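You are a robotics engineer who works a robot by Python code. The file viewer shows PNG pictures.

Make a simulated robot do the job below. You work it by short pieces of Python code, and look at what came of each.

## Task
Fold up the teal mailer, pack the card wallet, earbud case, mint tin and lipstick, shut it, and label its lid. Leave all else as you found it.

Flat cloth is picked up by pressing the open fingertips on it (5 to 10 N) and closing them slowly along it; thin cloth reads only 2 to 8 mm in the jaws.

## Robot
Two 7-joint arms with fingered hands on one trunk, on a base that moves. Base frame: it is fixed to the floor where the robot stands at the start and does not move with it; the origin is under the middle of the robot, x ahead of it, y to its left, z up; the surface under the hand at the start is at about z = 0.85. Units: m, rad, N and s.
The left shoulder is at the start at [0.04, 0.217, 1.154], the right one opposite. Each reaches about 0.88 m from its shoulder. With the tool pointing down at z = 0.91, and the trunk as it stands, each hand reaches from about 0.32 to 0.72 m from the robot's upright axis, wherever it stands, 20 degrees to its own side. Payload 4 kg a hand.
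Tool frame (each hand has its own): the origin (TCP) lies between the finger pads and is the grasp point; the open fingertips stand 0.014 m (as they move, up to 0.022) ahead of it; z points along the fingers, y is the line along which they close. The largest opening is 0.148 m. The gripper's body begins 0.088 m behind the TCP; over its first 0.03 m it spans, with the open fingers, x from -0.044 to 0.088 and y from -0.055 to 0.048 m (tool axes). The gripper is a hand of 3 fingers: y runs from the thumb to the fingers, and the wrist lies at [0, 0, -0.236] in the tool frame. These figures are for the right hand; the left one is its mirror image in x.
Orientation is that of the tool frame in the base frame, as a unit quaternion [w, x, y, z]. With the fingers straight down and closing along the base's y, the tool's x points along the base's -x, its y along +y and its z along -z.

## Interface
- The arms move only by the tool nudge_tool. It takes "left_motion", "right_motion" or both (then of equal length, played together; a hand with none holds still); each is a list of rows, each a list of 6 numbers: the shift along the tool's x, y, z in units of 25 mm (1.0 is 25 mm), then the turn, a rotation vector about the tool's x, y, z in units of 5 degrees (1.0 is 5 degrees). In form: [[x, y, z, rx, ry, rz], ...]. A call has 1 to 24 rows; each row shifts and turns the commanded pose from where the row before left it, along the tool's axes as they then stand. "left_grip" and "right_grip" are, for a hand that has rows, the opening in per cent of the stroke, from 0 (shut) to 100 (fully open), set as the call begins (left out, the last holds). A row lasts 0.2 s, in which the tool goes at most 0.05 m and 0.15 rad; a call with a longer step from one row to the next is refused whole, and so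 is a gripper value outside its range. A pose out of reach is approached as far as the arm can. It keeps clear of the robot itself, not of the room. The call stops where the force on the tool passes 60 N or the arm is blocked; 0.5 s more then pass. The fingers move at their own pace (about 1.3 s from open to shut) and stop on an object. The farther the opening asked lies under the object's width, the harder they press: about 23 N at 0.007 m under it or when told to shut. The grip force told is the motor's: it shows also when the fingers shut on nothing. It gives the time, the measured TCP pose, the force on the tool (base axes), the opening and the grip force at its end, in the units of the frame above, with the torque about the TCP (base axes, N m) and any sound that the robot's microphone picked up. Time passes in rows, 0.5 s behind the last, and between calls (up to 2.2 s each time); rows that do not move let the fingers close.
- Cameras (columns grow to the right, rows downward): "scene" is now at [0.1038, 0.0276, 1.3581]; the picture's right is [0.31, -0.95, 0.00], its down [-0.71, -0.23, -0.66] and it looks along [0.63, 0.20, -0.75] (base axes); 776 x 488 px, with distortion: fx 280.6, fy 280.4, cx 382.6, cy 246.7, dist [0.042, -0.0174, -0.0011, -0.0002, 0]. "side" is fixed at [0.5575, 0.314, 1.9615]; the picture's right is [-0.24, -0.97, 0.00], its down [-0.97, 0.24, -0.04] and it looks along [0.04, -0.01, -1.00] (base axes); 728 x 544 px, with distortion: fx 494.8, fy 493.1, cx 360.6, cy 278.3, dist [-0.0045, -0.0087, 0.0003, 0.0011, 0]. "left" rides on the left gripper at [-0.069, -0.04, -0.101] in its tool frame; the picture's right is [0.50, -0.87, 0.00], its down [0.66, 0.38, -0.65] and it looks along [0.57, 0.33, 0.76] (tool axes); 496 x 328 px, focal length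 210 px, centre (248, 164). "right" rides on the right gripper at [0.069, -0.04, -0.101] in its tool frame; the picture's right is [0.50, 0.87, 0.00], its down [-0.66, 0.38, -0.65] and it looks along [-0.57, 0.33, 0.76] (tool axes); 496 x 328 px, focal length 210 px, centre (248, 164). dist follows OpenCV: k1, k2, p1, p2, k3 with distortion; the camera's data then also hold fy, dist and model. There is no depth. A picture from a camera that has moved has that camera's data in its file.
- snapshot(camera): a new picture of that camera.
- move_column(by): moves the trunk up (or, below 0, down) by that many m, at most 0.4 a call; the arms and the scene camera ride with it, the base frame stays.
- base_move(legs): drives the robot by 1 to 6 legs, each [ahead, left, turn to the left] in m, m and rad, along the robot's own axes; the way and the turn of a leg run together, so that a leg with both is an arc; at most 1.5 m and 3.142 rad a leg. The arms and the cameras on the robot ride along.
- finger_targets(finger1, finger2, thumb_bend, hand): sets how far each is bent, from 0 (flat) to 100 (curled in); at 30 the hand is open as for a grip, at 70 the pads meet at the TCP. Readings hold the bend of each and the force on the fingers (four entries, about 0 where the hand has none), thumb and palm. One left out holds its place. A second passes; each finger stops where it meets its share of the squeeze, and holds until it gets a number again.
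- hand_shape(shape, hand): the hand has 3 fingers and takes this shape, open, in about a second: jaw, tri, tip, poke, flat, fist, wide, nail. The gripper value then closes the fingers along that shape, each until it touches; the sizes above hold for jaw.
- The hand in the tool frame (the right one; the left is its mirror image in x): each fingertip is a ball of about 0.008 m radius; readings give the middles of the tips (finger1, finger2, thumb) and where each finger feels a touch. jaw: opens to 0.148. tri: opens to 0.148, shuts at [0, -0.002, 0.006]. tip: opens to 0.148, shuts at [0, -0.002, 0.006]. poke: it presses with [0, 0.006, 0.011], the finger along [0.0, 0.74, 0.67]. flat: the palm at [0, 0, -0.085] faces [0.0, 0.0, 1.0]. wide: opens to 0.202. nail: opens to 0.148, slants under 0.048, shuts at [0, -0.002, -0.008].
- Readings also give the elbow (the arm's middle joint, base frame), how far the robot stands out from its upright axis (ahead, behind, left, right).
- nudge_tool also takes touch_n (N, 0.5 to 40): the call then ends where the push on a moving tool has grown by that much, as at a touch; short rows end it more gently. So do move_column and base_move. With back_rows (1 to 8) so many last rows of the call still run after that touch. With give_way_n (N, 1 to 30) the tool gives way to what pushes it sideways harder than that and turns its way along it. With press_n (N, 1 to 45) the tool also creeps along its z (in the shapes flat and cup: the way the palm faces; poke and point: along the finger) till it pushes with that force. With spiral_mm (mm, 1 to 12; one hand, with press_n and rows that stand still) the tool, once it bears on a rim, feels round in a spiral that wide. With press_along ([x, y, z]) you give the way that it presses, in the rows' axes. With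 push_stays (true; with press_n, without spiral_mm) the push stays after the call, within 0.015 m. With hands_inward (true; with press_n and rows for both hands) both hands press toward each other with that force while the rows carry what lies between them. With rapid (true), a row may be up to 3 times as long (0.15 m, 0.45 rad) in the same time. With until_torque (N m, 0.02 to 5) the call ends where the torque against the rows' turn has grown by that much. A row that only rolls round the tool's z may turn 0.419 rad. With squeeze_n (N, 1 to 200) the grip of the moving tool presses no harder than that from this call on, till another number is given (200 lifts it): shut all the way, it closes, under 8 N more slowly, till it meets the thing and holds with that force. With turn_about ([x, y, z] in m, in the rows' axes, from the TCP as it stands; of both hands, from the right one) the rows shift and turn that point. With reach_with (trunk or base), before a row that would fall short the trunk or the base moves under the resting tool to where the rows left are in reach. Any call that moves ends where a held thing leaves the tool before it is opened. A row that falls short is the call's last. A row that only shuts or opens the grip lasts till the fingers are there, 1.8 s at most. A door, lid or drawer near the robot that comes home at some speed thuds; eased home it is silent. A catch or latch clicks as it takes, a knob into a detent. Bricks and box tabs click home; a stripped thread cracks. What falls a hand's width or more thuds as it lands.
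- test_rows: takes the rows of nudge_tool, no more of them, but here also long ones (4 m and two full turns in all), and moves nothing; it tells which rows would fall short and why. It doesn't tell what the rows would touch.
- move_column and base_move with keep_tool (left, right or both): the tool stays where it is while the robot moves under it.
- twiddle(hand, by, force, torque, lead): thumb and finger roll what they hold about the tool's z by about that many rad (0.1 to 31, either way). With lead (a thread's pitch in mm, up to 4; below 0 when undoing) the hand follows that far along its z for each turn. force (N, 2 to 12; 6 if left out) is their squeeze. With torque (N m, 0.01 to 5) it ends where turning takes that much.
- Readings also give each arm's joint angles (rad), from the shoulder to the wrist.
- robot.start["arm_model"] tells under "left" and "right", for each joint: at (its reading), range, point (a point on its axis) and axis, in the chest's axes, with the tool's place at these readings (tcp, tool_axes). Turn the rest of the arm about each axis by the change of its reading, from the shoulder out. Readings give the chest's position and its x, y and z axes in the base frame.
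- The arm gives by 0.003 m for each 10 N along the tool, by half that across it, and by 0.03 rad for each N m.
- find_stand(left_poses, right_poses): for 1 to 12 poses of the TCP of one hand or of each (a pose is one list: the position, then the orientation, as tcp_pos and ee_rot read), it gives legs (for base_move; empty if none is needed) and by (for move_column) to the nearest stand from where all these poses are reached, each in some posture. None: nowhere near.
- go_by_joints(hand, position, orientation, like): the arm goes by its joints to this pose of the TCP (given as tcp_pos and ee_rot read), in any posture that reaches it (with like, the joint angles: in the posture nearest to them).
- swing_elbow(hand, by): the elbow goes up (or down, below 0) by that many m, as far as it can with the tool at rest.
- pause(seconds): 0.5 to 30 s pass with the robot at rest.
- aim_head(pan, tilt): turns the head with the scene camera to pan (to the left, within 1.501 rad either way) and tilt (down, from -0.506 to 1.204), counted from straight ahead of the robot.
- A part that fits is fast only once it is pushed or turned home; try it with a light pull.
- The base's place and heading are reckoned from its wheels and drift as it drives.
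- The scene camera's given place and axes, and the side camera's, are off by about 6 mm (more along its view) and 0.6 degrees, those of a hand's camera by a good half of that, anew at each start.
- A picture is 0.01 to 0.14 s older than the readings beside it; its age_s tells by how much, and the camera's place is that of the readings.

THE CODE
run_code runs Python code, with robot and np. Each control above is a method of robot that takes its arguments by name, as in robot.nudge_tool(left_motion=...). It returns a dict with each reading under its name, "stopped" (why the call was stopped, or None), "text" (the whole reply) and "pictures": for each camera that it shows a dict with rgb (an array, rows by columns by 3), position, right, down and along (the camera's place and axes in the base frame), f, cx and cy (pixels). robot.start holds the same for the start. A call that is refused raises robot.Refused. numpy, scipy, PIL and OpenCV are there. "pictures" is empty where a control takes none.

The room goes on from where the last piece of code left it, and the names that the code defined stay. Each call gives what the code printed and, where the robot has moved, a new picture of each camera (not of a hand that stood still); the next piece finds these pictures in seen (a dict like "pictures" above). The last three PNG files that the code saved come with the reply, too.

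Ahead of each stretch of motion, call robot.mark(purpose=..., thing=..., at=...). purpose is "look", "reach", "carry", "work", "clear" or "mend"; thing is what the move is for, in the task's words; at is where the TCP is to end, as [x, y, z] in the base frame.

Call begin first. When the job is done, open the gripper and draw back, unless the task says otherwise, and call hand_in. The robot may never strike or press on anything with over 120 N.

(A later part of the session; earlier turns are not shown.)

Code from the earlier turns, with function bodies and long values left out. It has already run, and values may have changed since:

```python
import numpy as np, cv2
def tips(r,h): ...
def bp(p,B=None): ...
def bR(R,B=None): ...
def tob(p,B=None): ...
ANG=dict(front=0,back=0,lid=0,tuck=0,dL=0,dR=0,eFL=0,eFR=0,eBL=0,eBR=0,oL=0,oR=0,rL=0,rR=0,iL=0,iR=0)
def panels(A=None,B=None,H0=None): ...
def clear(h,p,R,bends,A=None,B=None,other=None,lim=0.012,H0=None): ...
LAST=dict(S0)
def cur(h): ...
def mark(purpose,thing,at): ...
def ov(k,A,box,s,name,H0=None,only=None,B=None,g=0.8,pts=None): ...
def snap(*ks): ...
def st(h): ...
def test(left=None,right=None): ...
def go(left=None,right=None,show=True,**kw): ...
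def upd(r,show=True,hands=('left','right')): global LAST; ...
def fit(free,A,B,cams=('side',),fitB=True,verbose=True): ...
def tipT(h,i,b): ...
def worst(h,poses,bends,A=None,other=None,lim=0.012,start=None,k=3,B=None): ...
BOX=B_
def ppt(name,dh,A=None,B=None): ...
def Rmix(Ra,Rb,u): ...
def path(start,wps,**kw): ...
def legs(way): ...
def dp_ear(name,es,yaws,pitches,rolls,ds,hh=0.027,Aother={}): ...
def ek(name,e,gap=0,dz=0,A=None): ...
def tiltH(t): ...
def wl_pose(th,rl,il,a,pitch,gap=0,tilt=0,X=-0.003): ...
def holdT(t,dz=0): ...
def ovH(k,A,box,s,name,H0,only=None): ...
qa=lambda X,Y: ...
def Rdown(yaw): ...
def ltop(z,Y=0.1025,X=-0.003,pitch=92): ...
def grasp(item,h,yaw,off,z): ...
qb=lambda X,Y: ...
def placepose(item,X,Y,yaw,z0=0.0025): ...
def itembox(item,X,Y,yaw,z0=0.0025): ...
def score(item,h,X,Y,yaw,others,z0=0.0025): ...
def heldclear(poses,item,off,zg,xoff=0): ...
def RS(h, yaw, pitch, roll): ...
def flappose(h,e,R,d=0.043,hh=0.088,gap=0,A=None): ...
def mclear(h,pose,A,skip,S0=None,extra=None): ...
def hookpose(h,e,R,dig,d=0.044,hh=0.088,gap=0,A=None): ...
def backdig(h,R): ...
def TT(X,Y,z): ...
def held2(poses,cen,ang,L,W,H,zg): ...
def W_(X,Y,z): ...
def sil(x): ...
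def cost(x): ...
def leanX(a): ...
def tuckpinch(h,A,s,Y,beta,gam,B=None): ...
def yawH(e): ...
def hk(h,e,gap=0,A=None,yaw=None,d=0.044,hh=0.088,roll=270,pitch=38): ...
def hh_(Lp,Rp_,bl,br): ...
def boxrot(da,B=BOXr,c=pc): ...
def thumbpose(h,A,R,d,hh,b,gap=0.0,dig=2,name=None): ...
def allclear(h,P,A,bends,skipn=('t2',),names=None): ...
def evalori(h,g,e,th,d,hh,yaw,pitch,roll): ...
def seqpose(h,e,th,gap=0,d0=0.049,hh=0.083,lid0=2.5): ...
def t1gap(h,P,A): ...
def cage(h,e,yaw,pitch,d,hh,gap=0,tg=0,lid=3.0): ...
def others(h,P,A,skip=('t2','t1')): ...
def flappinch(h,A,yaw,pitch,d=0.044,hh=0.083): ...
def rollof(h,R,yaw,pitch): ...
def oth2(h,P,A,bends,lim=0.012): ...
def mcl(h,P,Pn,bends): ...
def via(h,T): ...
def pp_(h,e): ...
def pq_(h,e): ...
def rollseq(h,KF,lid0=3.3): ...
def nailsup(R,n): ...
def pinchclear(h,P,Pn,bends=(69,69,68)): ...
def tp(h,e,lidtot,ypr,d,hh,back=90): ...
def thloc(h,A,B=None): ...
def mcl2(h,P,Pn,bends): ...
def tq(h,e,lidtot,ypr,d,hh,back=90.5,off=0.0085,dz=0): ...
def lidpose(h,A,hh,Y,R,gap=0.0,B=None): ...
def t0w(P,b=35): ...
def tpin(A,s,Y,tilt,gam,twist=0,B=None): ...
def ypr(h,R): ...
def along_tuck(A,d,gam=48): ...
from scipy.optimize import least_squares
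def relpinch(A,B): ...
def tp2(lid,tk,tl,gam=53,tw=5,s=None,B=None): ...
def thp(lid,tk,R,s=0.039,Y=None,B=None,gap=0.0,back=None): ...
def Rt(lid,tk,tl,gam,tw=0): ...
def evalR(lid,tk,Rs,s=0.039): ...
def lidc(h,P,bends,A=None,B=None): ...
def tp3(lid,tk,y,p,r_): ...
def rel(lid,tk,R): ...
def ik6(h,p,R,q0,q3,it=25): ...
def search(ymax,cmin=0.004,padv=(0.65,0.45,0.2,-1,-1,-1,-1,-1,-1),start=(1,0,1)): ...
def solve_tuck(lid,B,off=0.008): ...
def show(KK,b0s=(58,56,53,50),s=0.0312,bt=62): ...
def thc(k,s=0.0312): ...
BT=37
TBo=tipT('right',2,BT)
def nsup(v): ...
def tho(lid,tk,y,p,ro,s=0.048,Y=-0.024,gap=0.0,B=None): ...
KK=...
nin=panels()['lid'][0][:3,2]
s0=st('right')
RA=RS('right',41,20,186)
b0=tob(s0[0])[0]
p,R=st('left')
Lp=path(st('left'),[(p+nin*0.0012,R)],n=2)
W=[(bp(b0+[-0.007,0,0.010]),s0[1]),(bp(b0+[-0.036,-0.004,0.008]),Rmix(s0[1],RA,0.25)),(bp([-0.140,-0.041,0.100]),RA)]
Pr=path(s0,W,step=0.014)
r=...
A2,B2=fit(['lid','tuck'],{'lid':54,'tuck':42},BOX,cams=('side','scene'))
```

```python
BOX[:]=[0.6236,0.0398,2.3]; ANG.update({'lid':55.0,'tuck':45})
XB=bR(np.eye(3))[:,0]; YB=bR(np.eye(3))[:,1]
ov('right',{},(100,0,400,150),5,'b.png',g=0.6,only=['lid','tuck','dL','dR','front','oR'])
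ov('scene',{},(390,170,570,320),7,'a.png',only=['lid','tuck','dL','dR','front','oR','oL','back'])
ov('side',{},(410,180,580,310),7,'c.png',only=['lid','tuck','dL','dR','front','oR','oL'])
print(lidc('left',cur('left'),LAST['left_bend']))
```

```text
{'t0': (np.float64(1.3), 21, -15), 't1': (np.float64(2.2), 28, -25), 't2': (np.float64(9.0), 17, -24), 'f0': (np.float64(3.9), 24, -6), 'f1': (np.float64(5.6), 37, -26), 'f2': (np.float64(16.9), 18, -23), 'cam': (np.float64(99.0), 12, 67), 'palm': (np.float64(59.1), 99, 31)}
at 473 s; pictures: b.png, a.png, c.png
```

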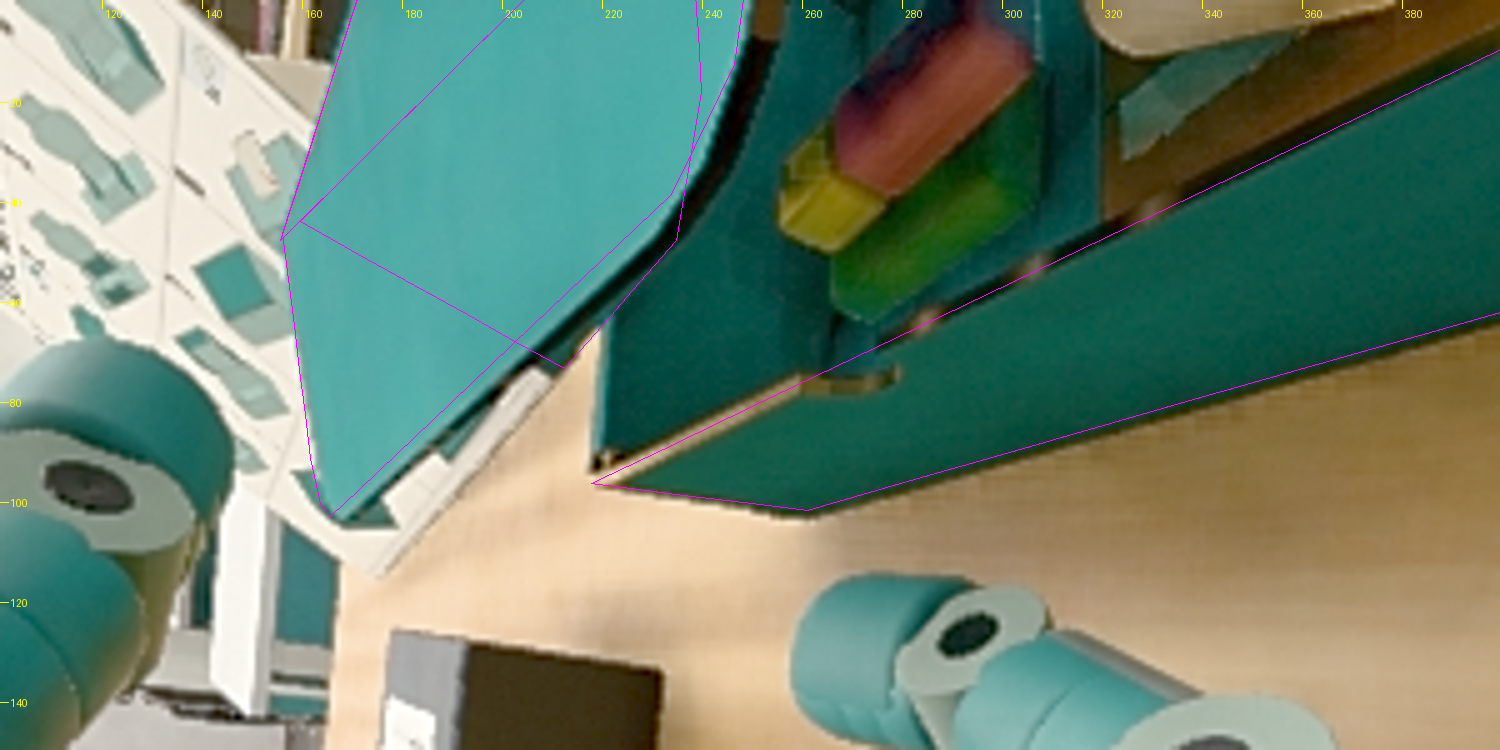

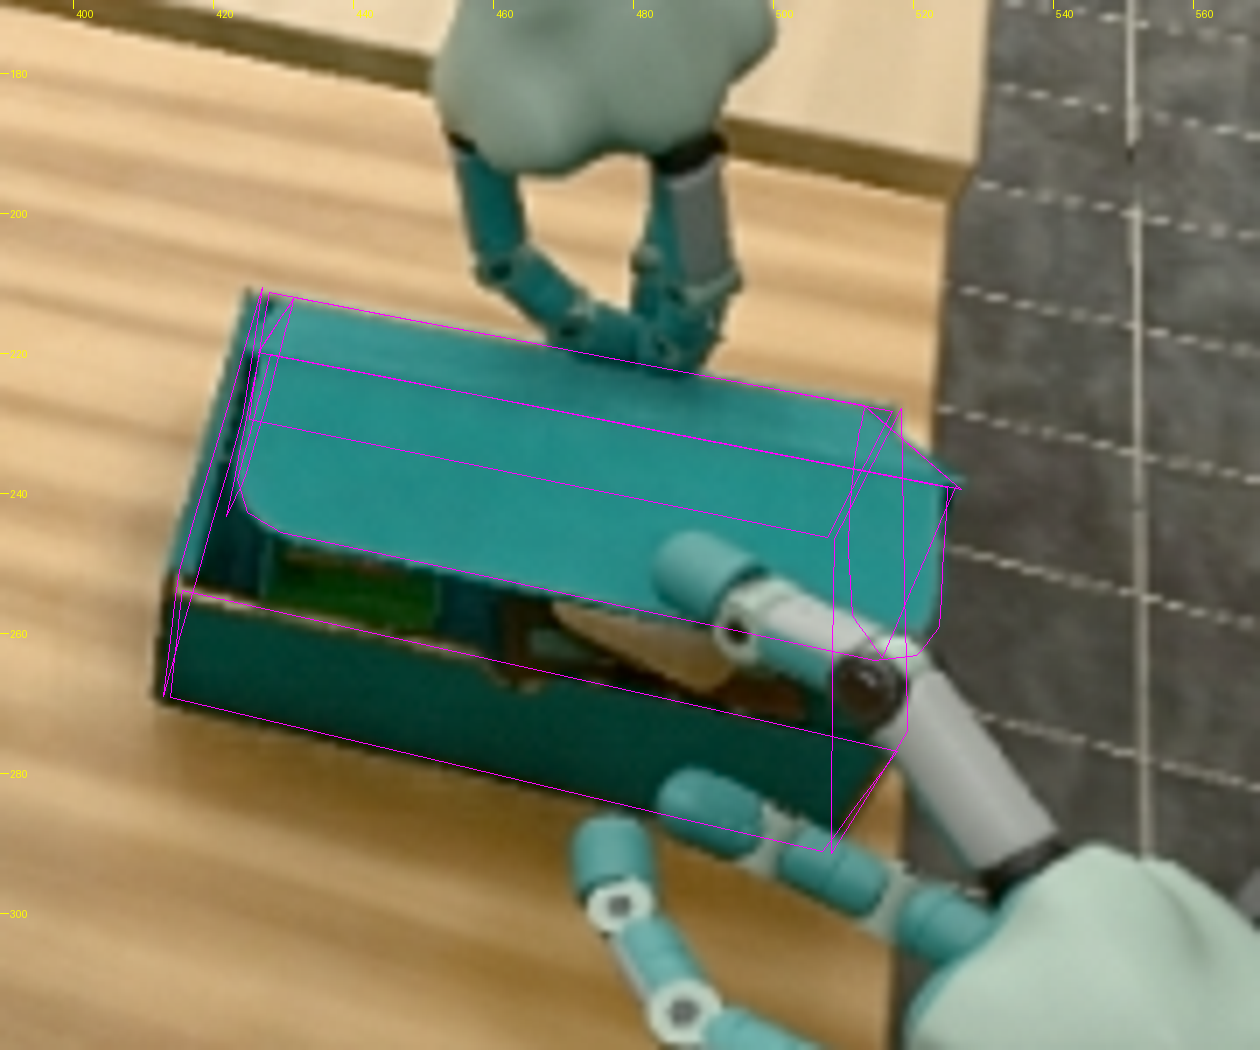

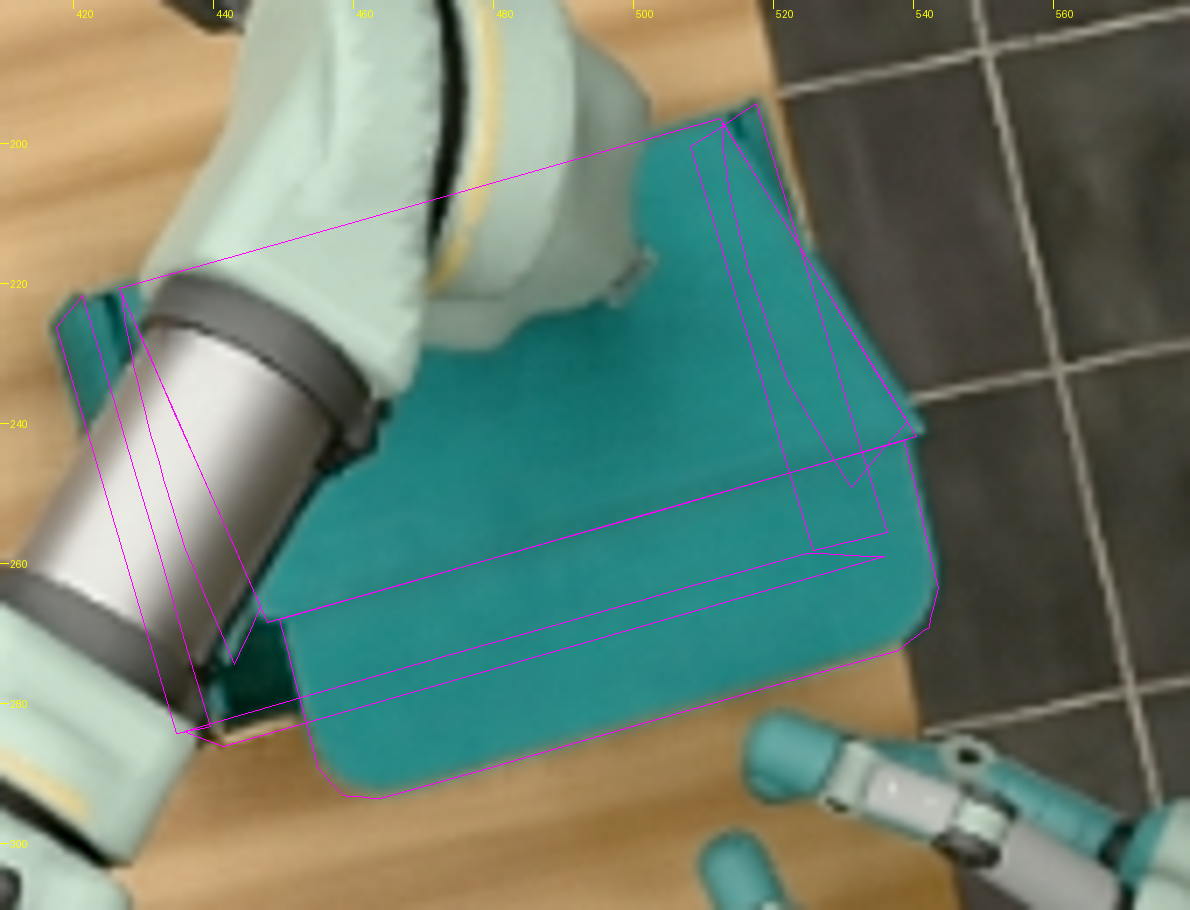

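```python
ANG.update({'lid':55.2,'tuck':46}); TBo=np.array([-0.0005,-0.0698,0.0058])
K1=[(55.2,46,41,20,186,0.049),(55.2,60,41,20,186,0.047),(55.2,73,41,21,186,0.0455),(55.2,85,41,23,187,0.044)]
W=[tho(*K1[0],gap=0.007)]+[tho(*k) for k in K1]
OFF=np.array([0.001,-0.0005,-0.0003]); W=[(p+OFF*i/4,R) for i,(p,R) in enumerate(W)]
Pa=path(st('right'),W[:2],step=0.010,ease=False); Pb=path(W[1],W[2:],step=0.005)
print(len(Pa),len(Pb),worst('right',Pa,[70,70,37],lim=0.008),test(right=Pa+Pb))
mark('work','teal mailer tuck flap',W[-1][0])
r=go(right=Pa+Pb)
print(r['right_fingertips'],r.get('right_touch'))
def solve2(lid,B):
    t=tips(LAST,'right')[2]; R=cur('right')[1]
    def f(x):
        M=panels({'lid':lid,'tuck':x[0]},B)['tuck'][0]; return [(t-M[:3,3])@M[:3,2]+max(0.0072,nsup(R.T@M[:3,2]))+0.00125]
    x=least_squares(f,[85.]).x[0]; M=panels({'lid':lid,'tuck':x},B)['tuck'][0]
    return round(x,1),np.round(M[:3,:3].T@(t-M[:3,3]),4)
snap('right','scene','side')
tk,loc=solve2(55.2,BOX); print(tk,loc)
A3={'lid':55.2,'tuck':tk}
ov('right',A3,(0,0,496,328),3,'b.png',g=0.6,only=['lid','tuck','dL','dR','front','oR'])
ov('scene',A3,(390,170,570,320),7,'a.png',only=['lid','tuck','dL','dR','front','oR','oL','back'])
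ov('side',A3,(410,180,580,310),7,'c.png',only=['lid','tuck','dL','dR','front','oR','oL'])
```

```text
4 7 {'t2-tuck': (-2, 3), 'f2-tuck': (1, 3)} True
t 475.7 stopped: None
  ( left [0.6794, 0.0217, 0.9452] F [1.3, 0.6, 2.6] )
  right p [0.5183, -0.007, 0.9018] F [-3.2, 0.0, 1.3] T [0.02, -0.18, 0.03] gap 0.0671 bend [70.0, 69.0, 36.0] ff [0.1, 0.0, 0.0, 0.0, 1.8, 0.0] q [ 0.26  0.65 -0.55  2.25 -2.64  0.96 -0.12]
   right miss mm [-2.5  1.1  1.2] deg [ 0.2 -0.3  0.1] elbow [0.2032, -0.3686, 0.8984]
[[0.0073, 0.0048, 0.0068], [-0.0087, 0.0052, 0.0063], [0.0004, -0.0779, 0.0055]] [None, None, [0.0031, -0.075, 0.0105]]
78.1 [ 0.0378 -0.0226 -0.0084]
at 476 s; pictures: scene, right, side, b.png, a.png, c.png
```

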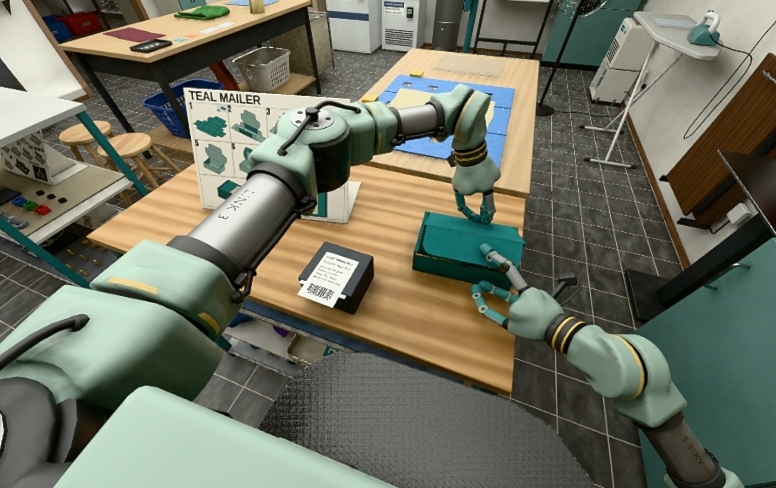

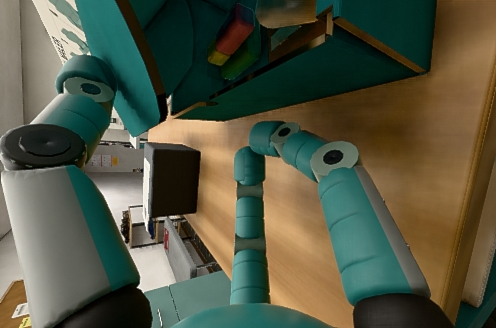

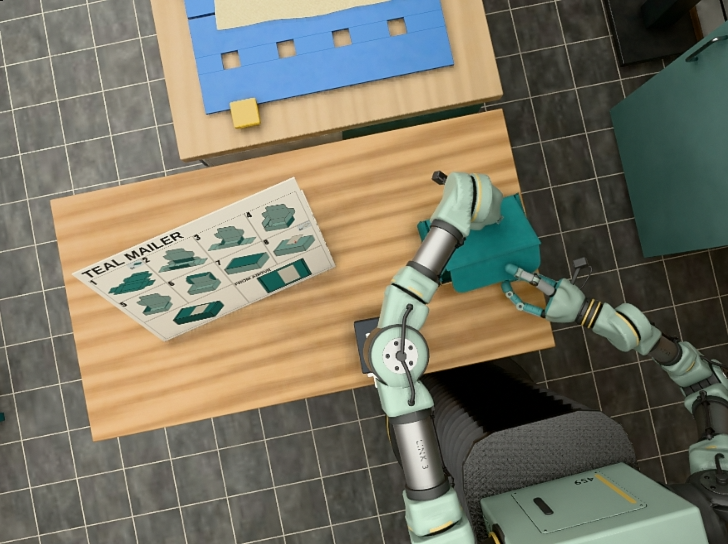

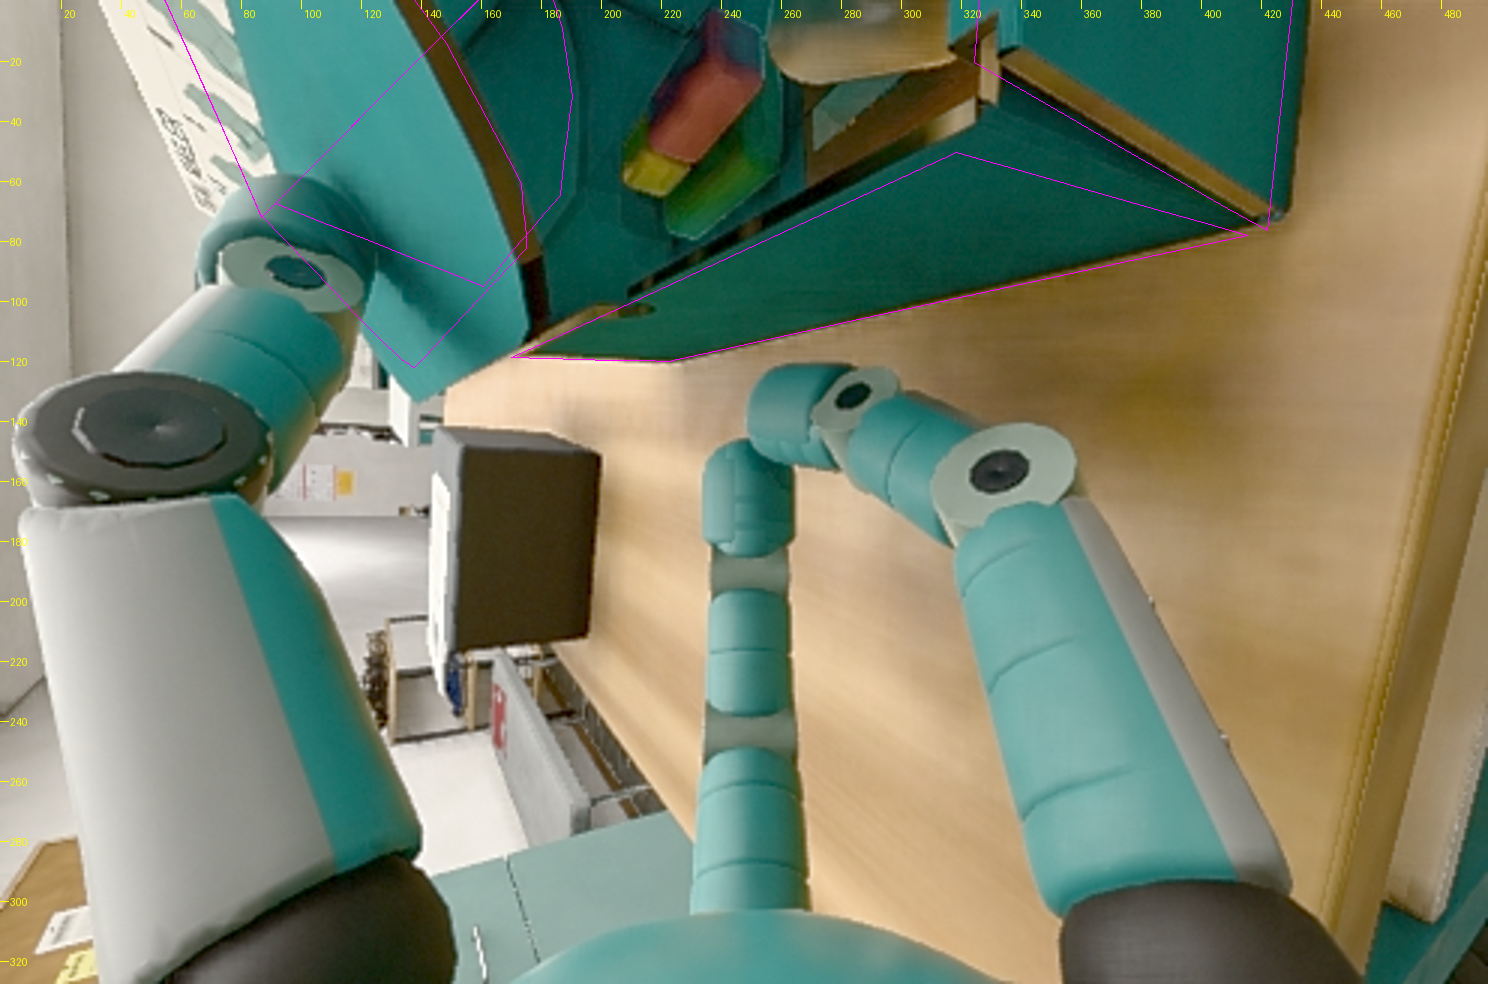

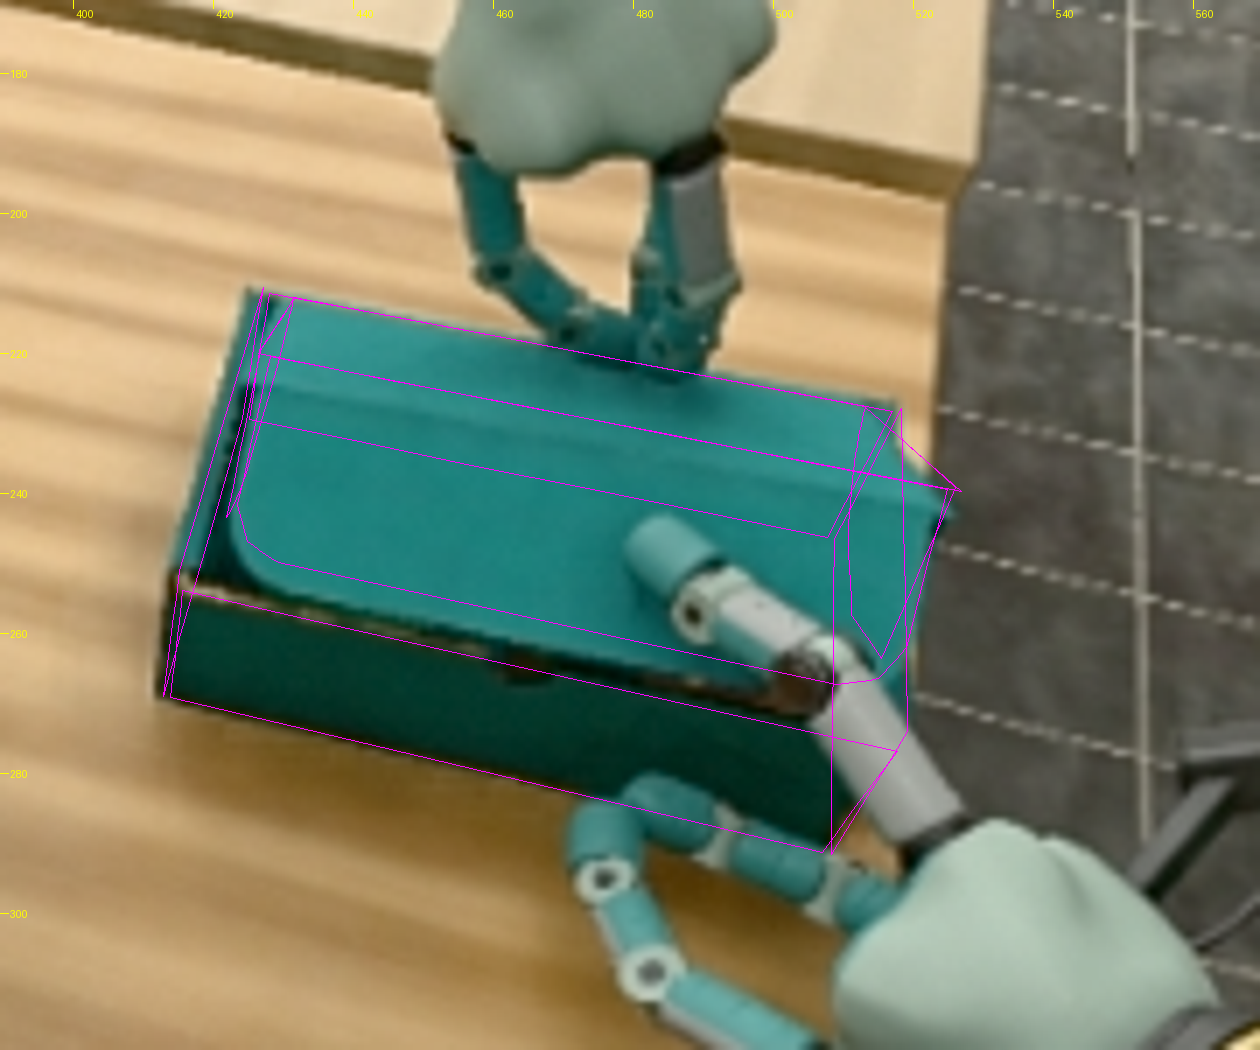

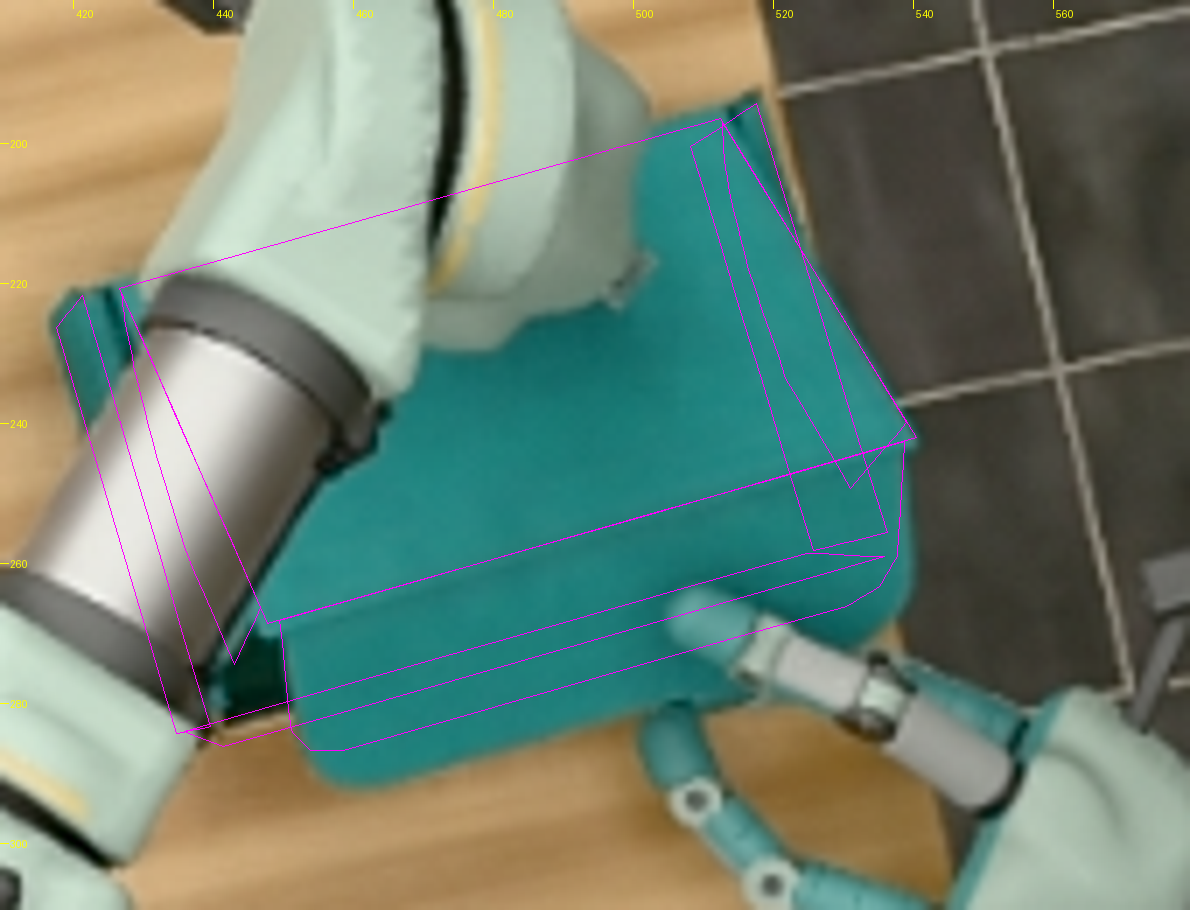

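```python
A2,B2=fit(['lid','tuck'],{'lid':59,'tuck':62},[0.6265,0.040,2.4],cams=('side','scene'))
for lid in (58,59,60): print(lid,solve2(lid,B2))
A3={'lid':59.3,'tuck':solve2(59.3,B2)[0]}
ov('right',A3,(0,0,496,328),3,'b.png',B=B2,g=0.6,only=['lid','tuck','dL','dR','front','oR'])
ov('scene',A3,(390,170,570,320),7,'a.png',B=B2,only=['lid','tuck','dL','dR','front','oR','oL','back'])
ov('side',A3,(410,180,580,310),7,'c.png',B=B2,only=['lid','tuck','dL','dR','front','oR','oL'])
print(lidc('left',cur('left'),LAST['left_bend'],A3,B2))
```

```text
box [0.6258 0.0399 2.3439] {'lid': 56.2, 'tuck': 54.9}
58 (np.float64(70.1), array([ 0.0339, -0.0225, -0.0084]))
59 (np.float64(67.6), array([ 0.0319, -0.0225, -0.0084]))
60 (np.float64(64.9), array([ 0.03  , -0.0225, -0.0084]))
{'t0': (np.float64(1.1), 24, -16), 't1': (np.float64(2.3), 30, -26), 't2': (np.float64(8.4), 18, -25), 'f0': (np.float64(3.9), 26, -7), 'f1': (np.float64(6.4), 39, -27), 'f2': (np.float64(16.3), 20, -24), 'cam': (np.float64(98.0), 7, 66), 'palm': (np.float64(64.6), 96, 30)}
at 476 s; pictures: b.png, a.png, c.png
```

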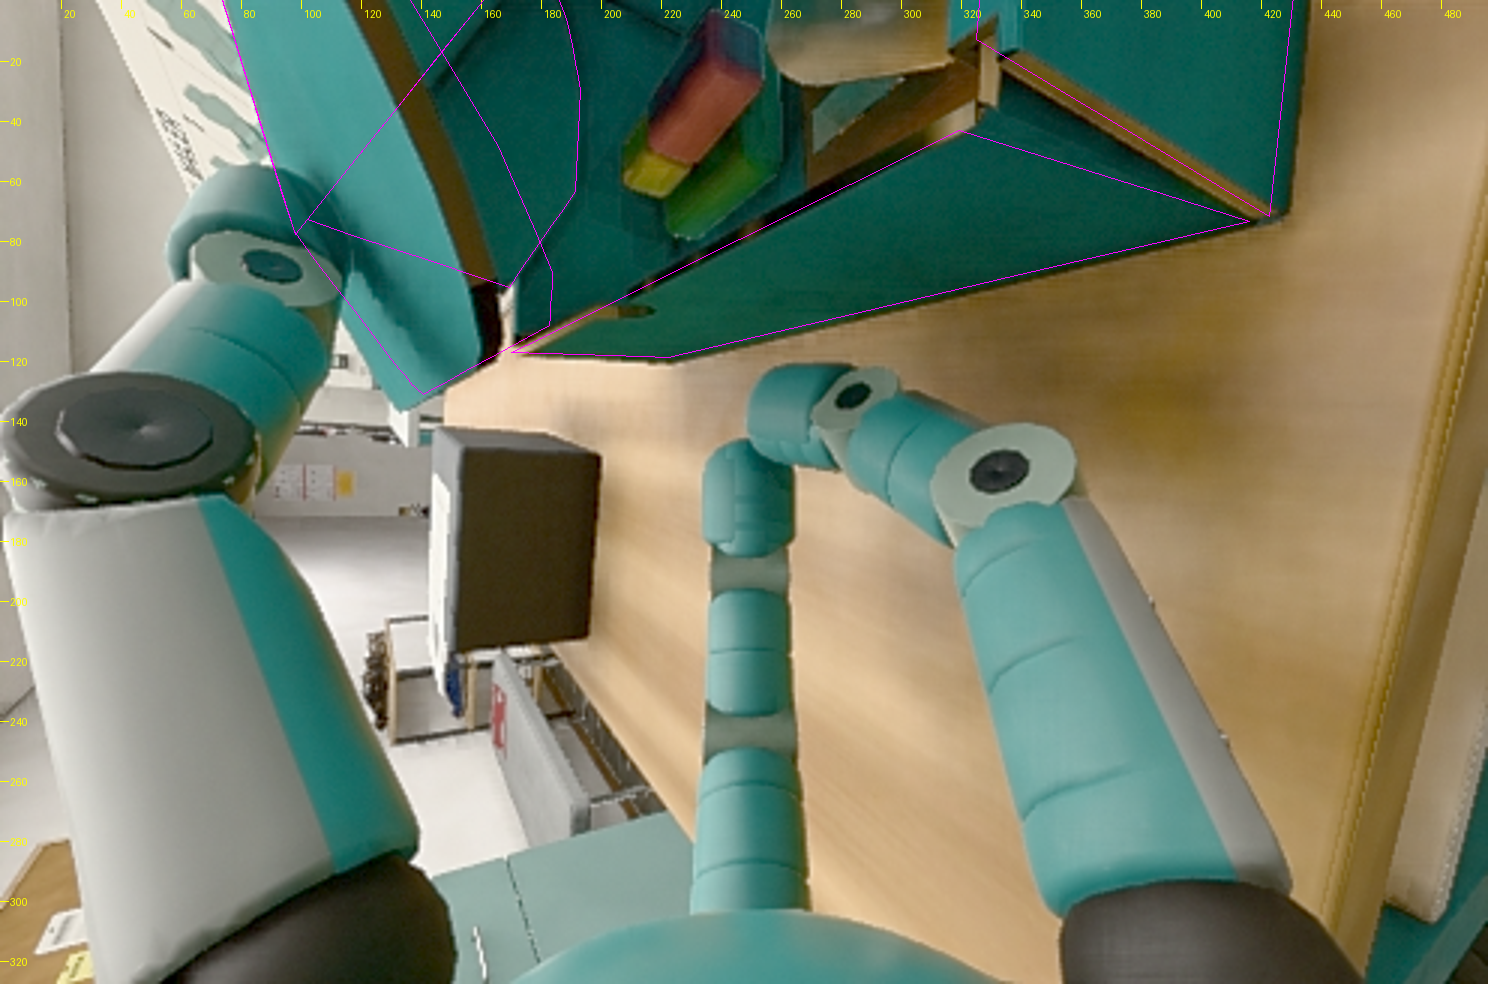

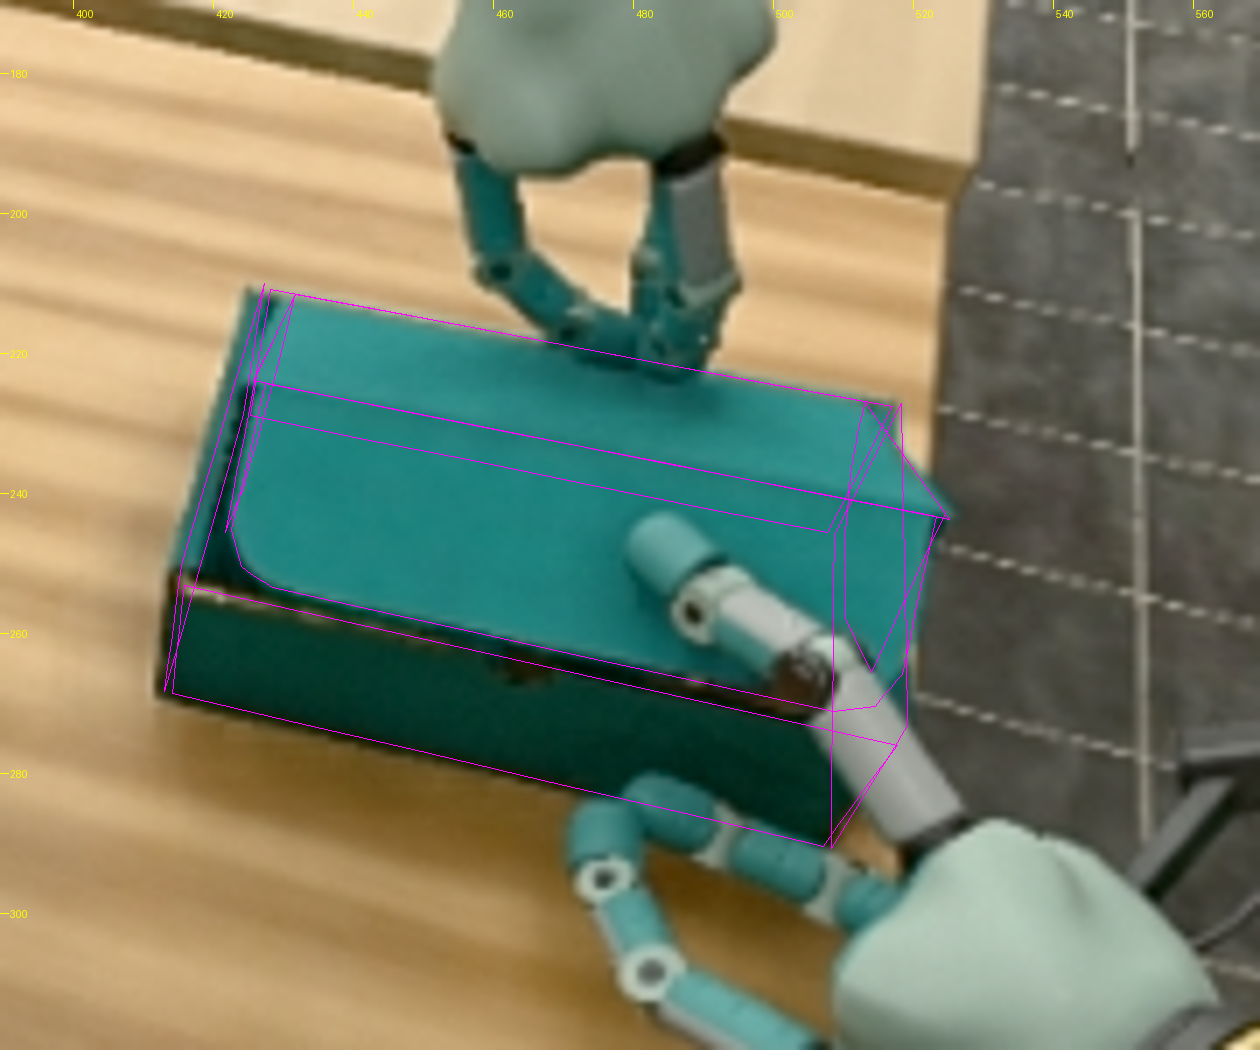

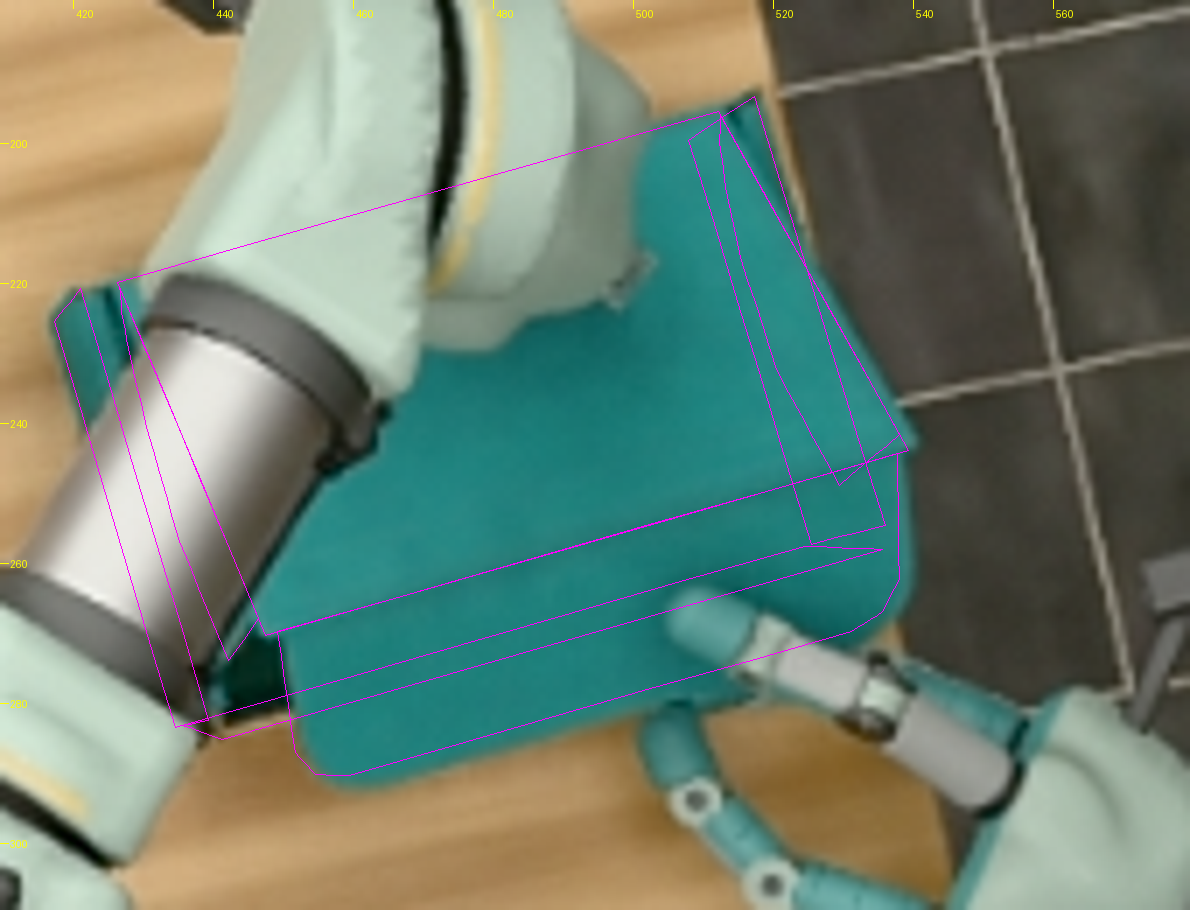

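```python
r=upd(robot.pause(seconds=0.5))
print(r['right_fingertips'],r.get('right_touch'),r['right_finger_force'])
snap('right','scene','side')
for lid in (58,59,60): print(lid,solve2(lid,B2))
A3={'lid':59.3,'tuck':solve2(59.3,B2)[0]}
ov('right',A3,(0,0,496,328),3,'b.png',B=B2,g=0.6,only=['lid','tuck','dL','dR','front','oR'])
ov('scene',A3,(390,170,570,320),7,'a.png',B=B2,only=['lid','tuck','dL','dR','front','oR','oL','back'])
```

```text
t 476.5 stopped: None
  left p [0.6798, 0.0221, 0.9448] F [0.2, -1.4, 0.0] T [0.01, -0.02, 0.03] gap 0.0001 bend [71.0, 70.0, 70.0] ff [0.0, 0.0, 0.0, 0.0, 0.0, 0.0] q [ 1.58  0.1  -1.67  0.9  -1.64  1.45 -0.06]
  right p [0.5193, -0.0073, 0.9016] F [-1.0, 2.1, 1.8] T [0.02, -0.09, 0.02] gap 0.0472 bend [70.0, 69.0, 46.0] ff [0.0, 0.0, 0.1, 0.0, 2.3, 0.0] q [ 0.26  0.65 -0.55  2.25 -2.64  0.96 -0.12]
[[0.0073, 0.0048, 0.0068], [-0.0087, 0.0052, 0.0063], [0.0004, -0.0577, 0.0073]] [None, None, [0.0034, -0.0557, 0.0115]] 1.5
58 (np.float64(84.6), array([ 0.0491, -0.0259, -0.0089]))
59 (np.float64(83.3), array([ 0.0468, -0.0259, -0.0089]))
60 (np.float64(81.8), array([ 0.0446, -0.0259, -0.0088]))
at 476 s; pictures: scene, right, side, b.png, a.png
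```

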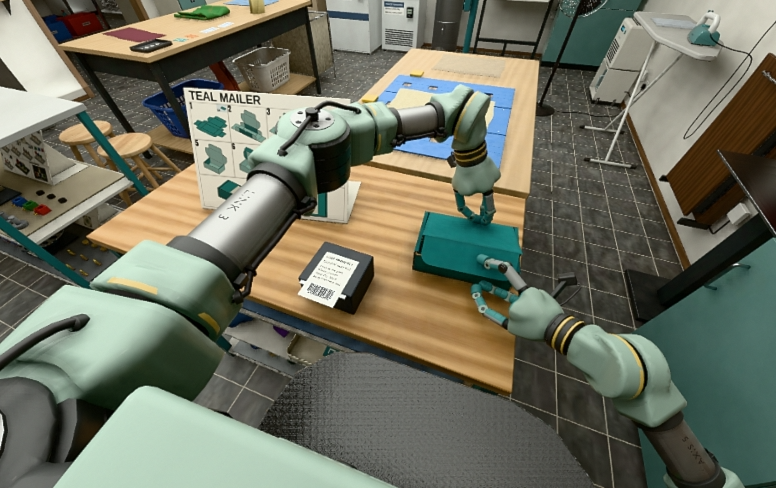

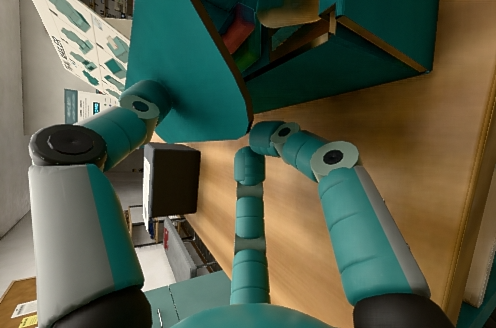

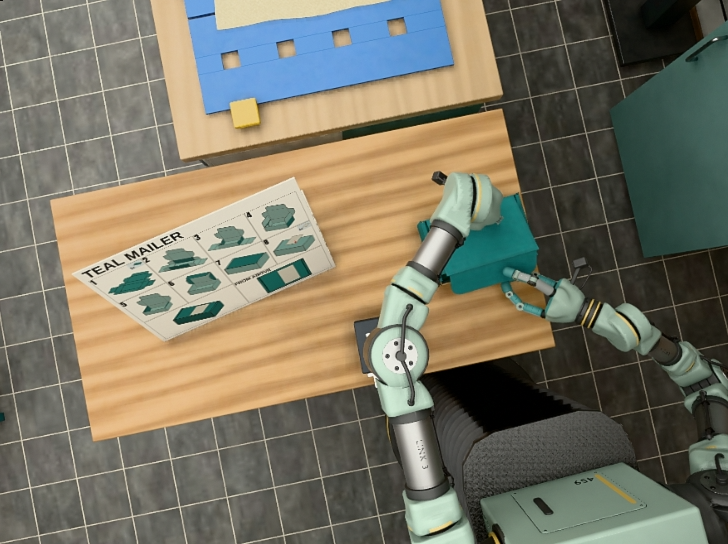

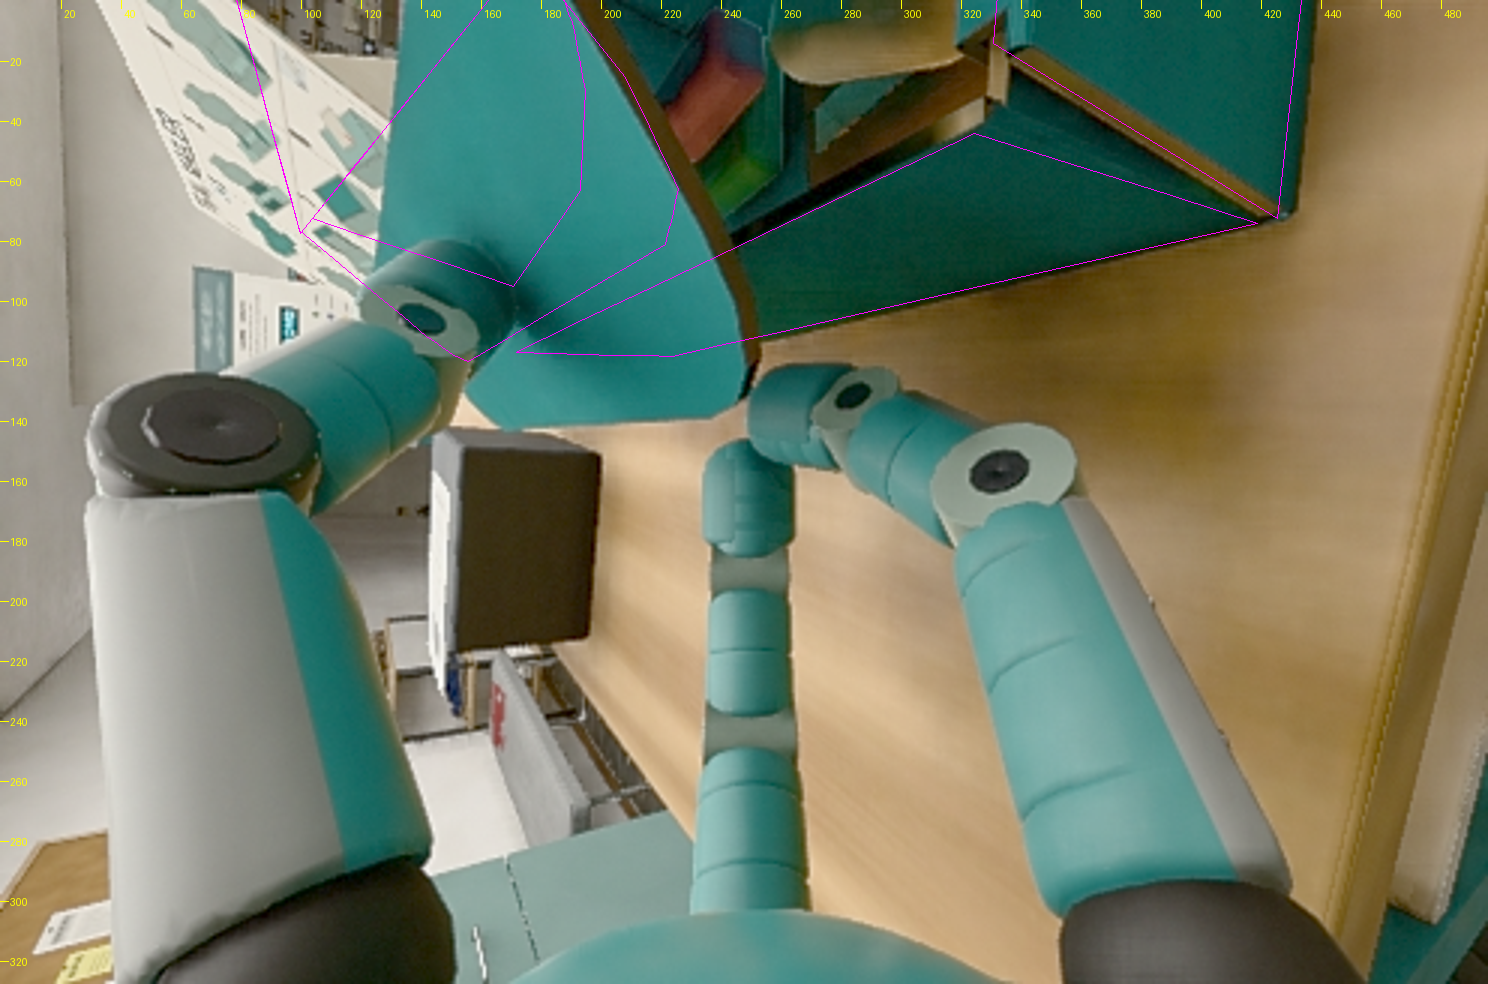

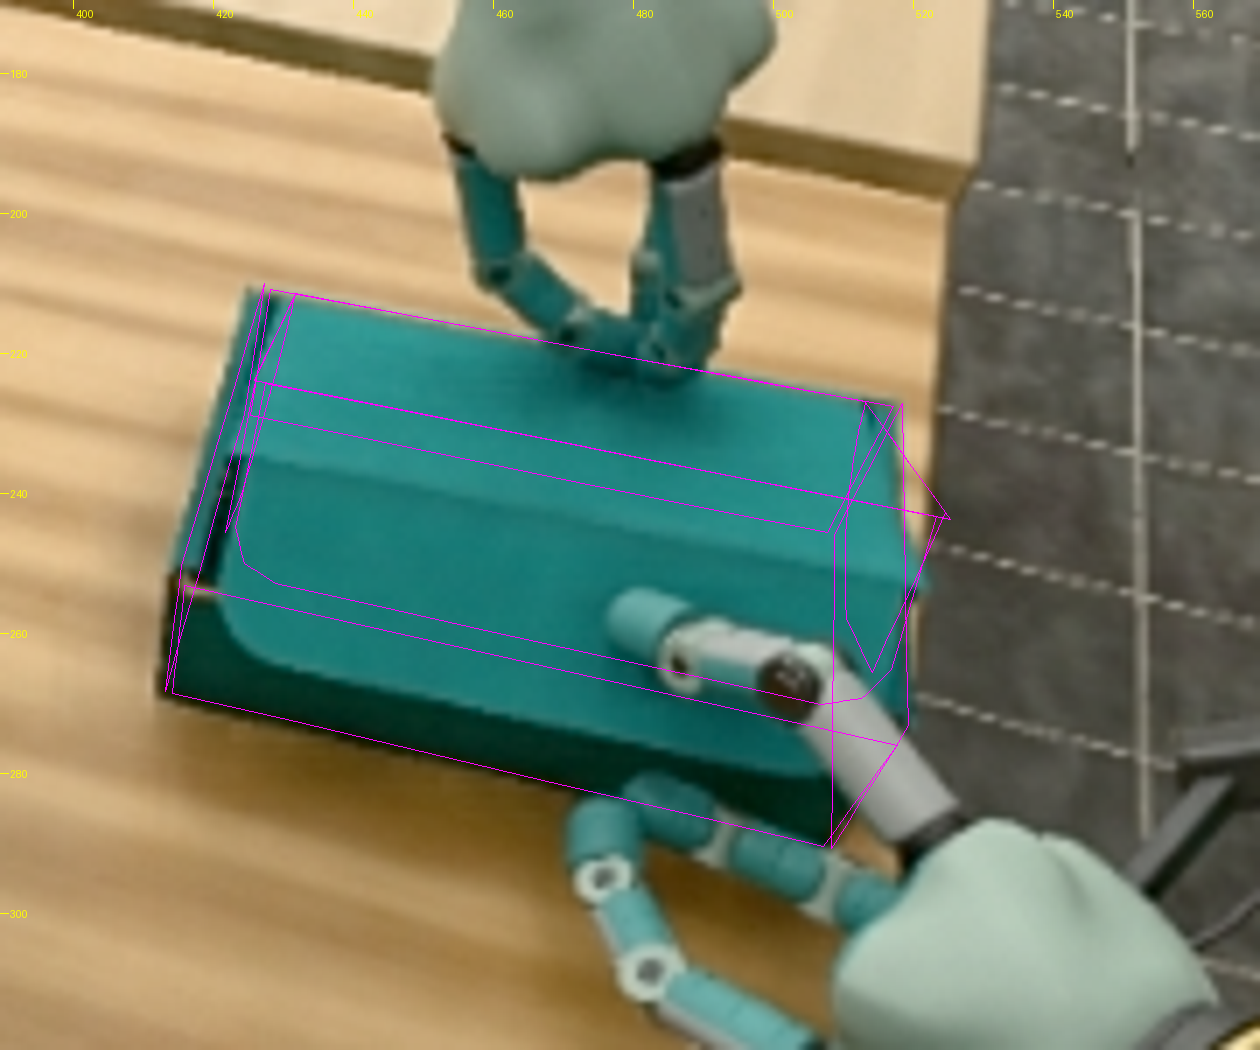

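```python
snap('right','scene','side')
A2,B2=fit(['lid','tuck'],{'lid':69,'tuck':58},[0.6258,0.040,2.4],cams=('side','scene'))
ov('right',A2,(0,0,496,328),3,'b.png',B=B2,g=0.6,only=['lid','tuck','dL','dR','front','oR'])
ov('scene',A2,(390,170,570,320),7,'a.png',B=B2,only=['lid','tuck','dL','dR','front','oR','oL','back'])
print(np.round(tob(cur('right')[0],B2)[0],3))
for lid in (54,56,58,60): print(lid,lidc('left',cur('left'),LAST['left_bend'],{'lid':lid},B2)['t0'])
```

```text
box [0.6257 0.0396 2.3731] {'lid': 64.8, 'tuck': 60.0}
[-0.108 -0.042  0.051]
54 (np.float64(-1.2), 24, -15)
56 (np.float64(-0.3), 24, -15)
58 (np.float64(0.5), 23, -15)
60 (np.float64(1.3), 23, -15)
at 476 s; pictures: b.png, a.png
```

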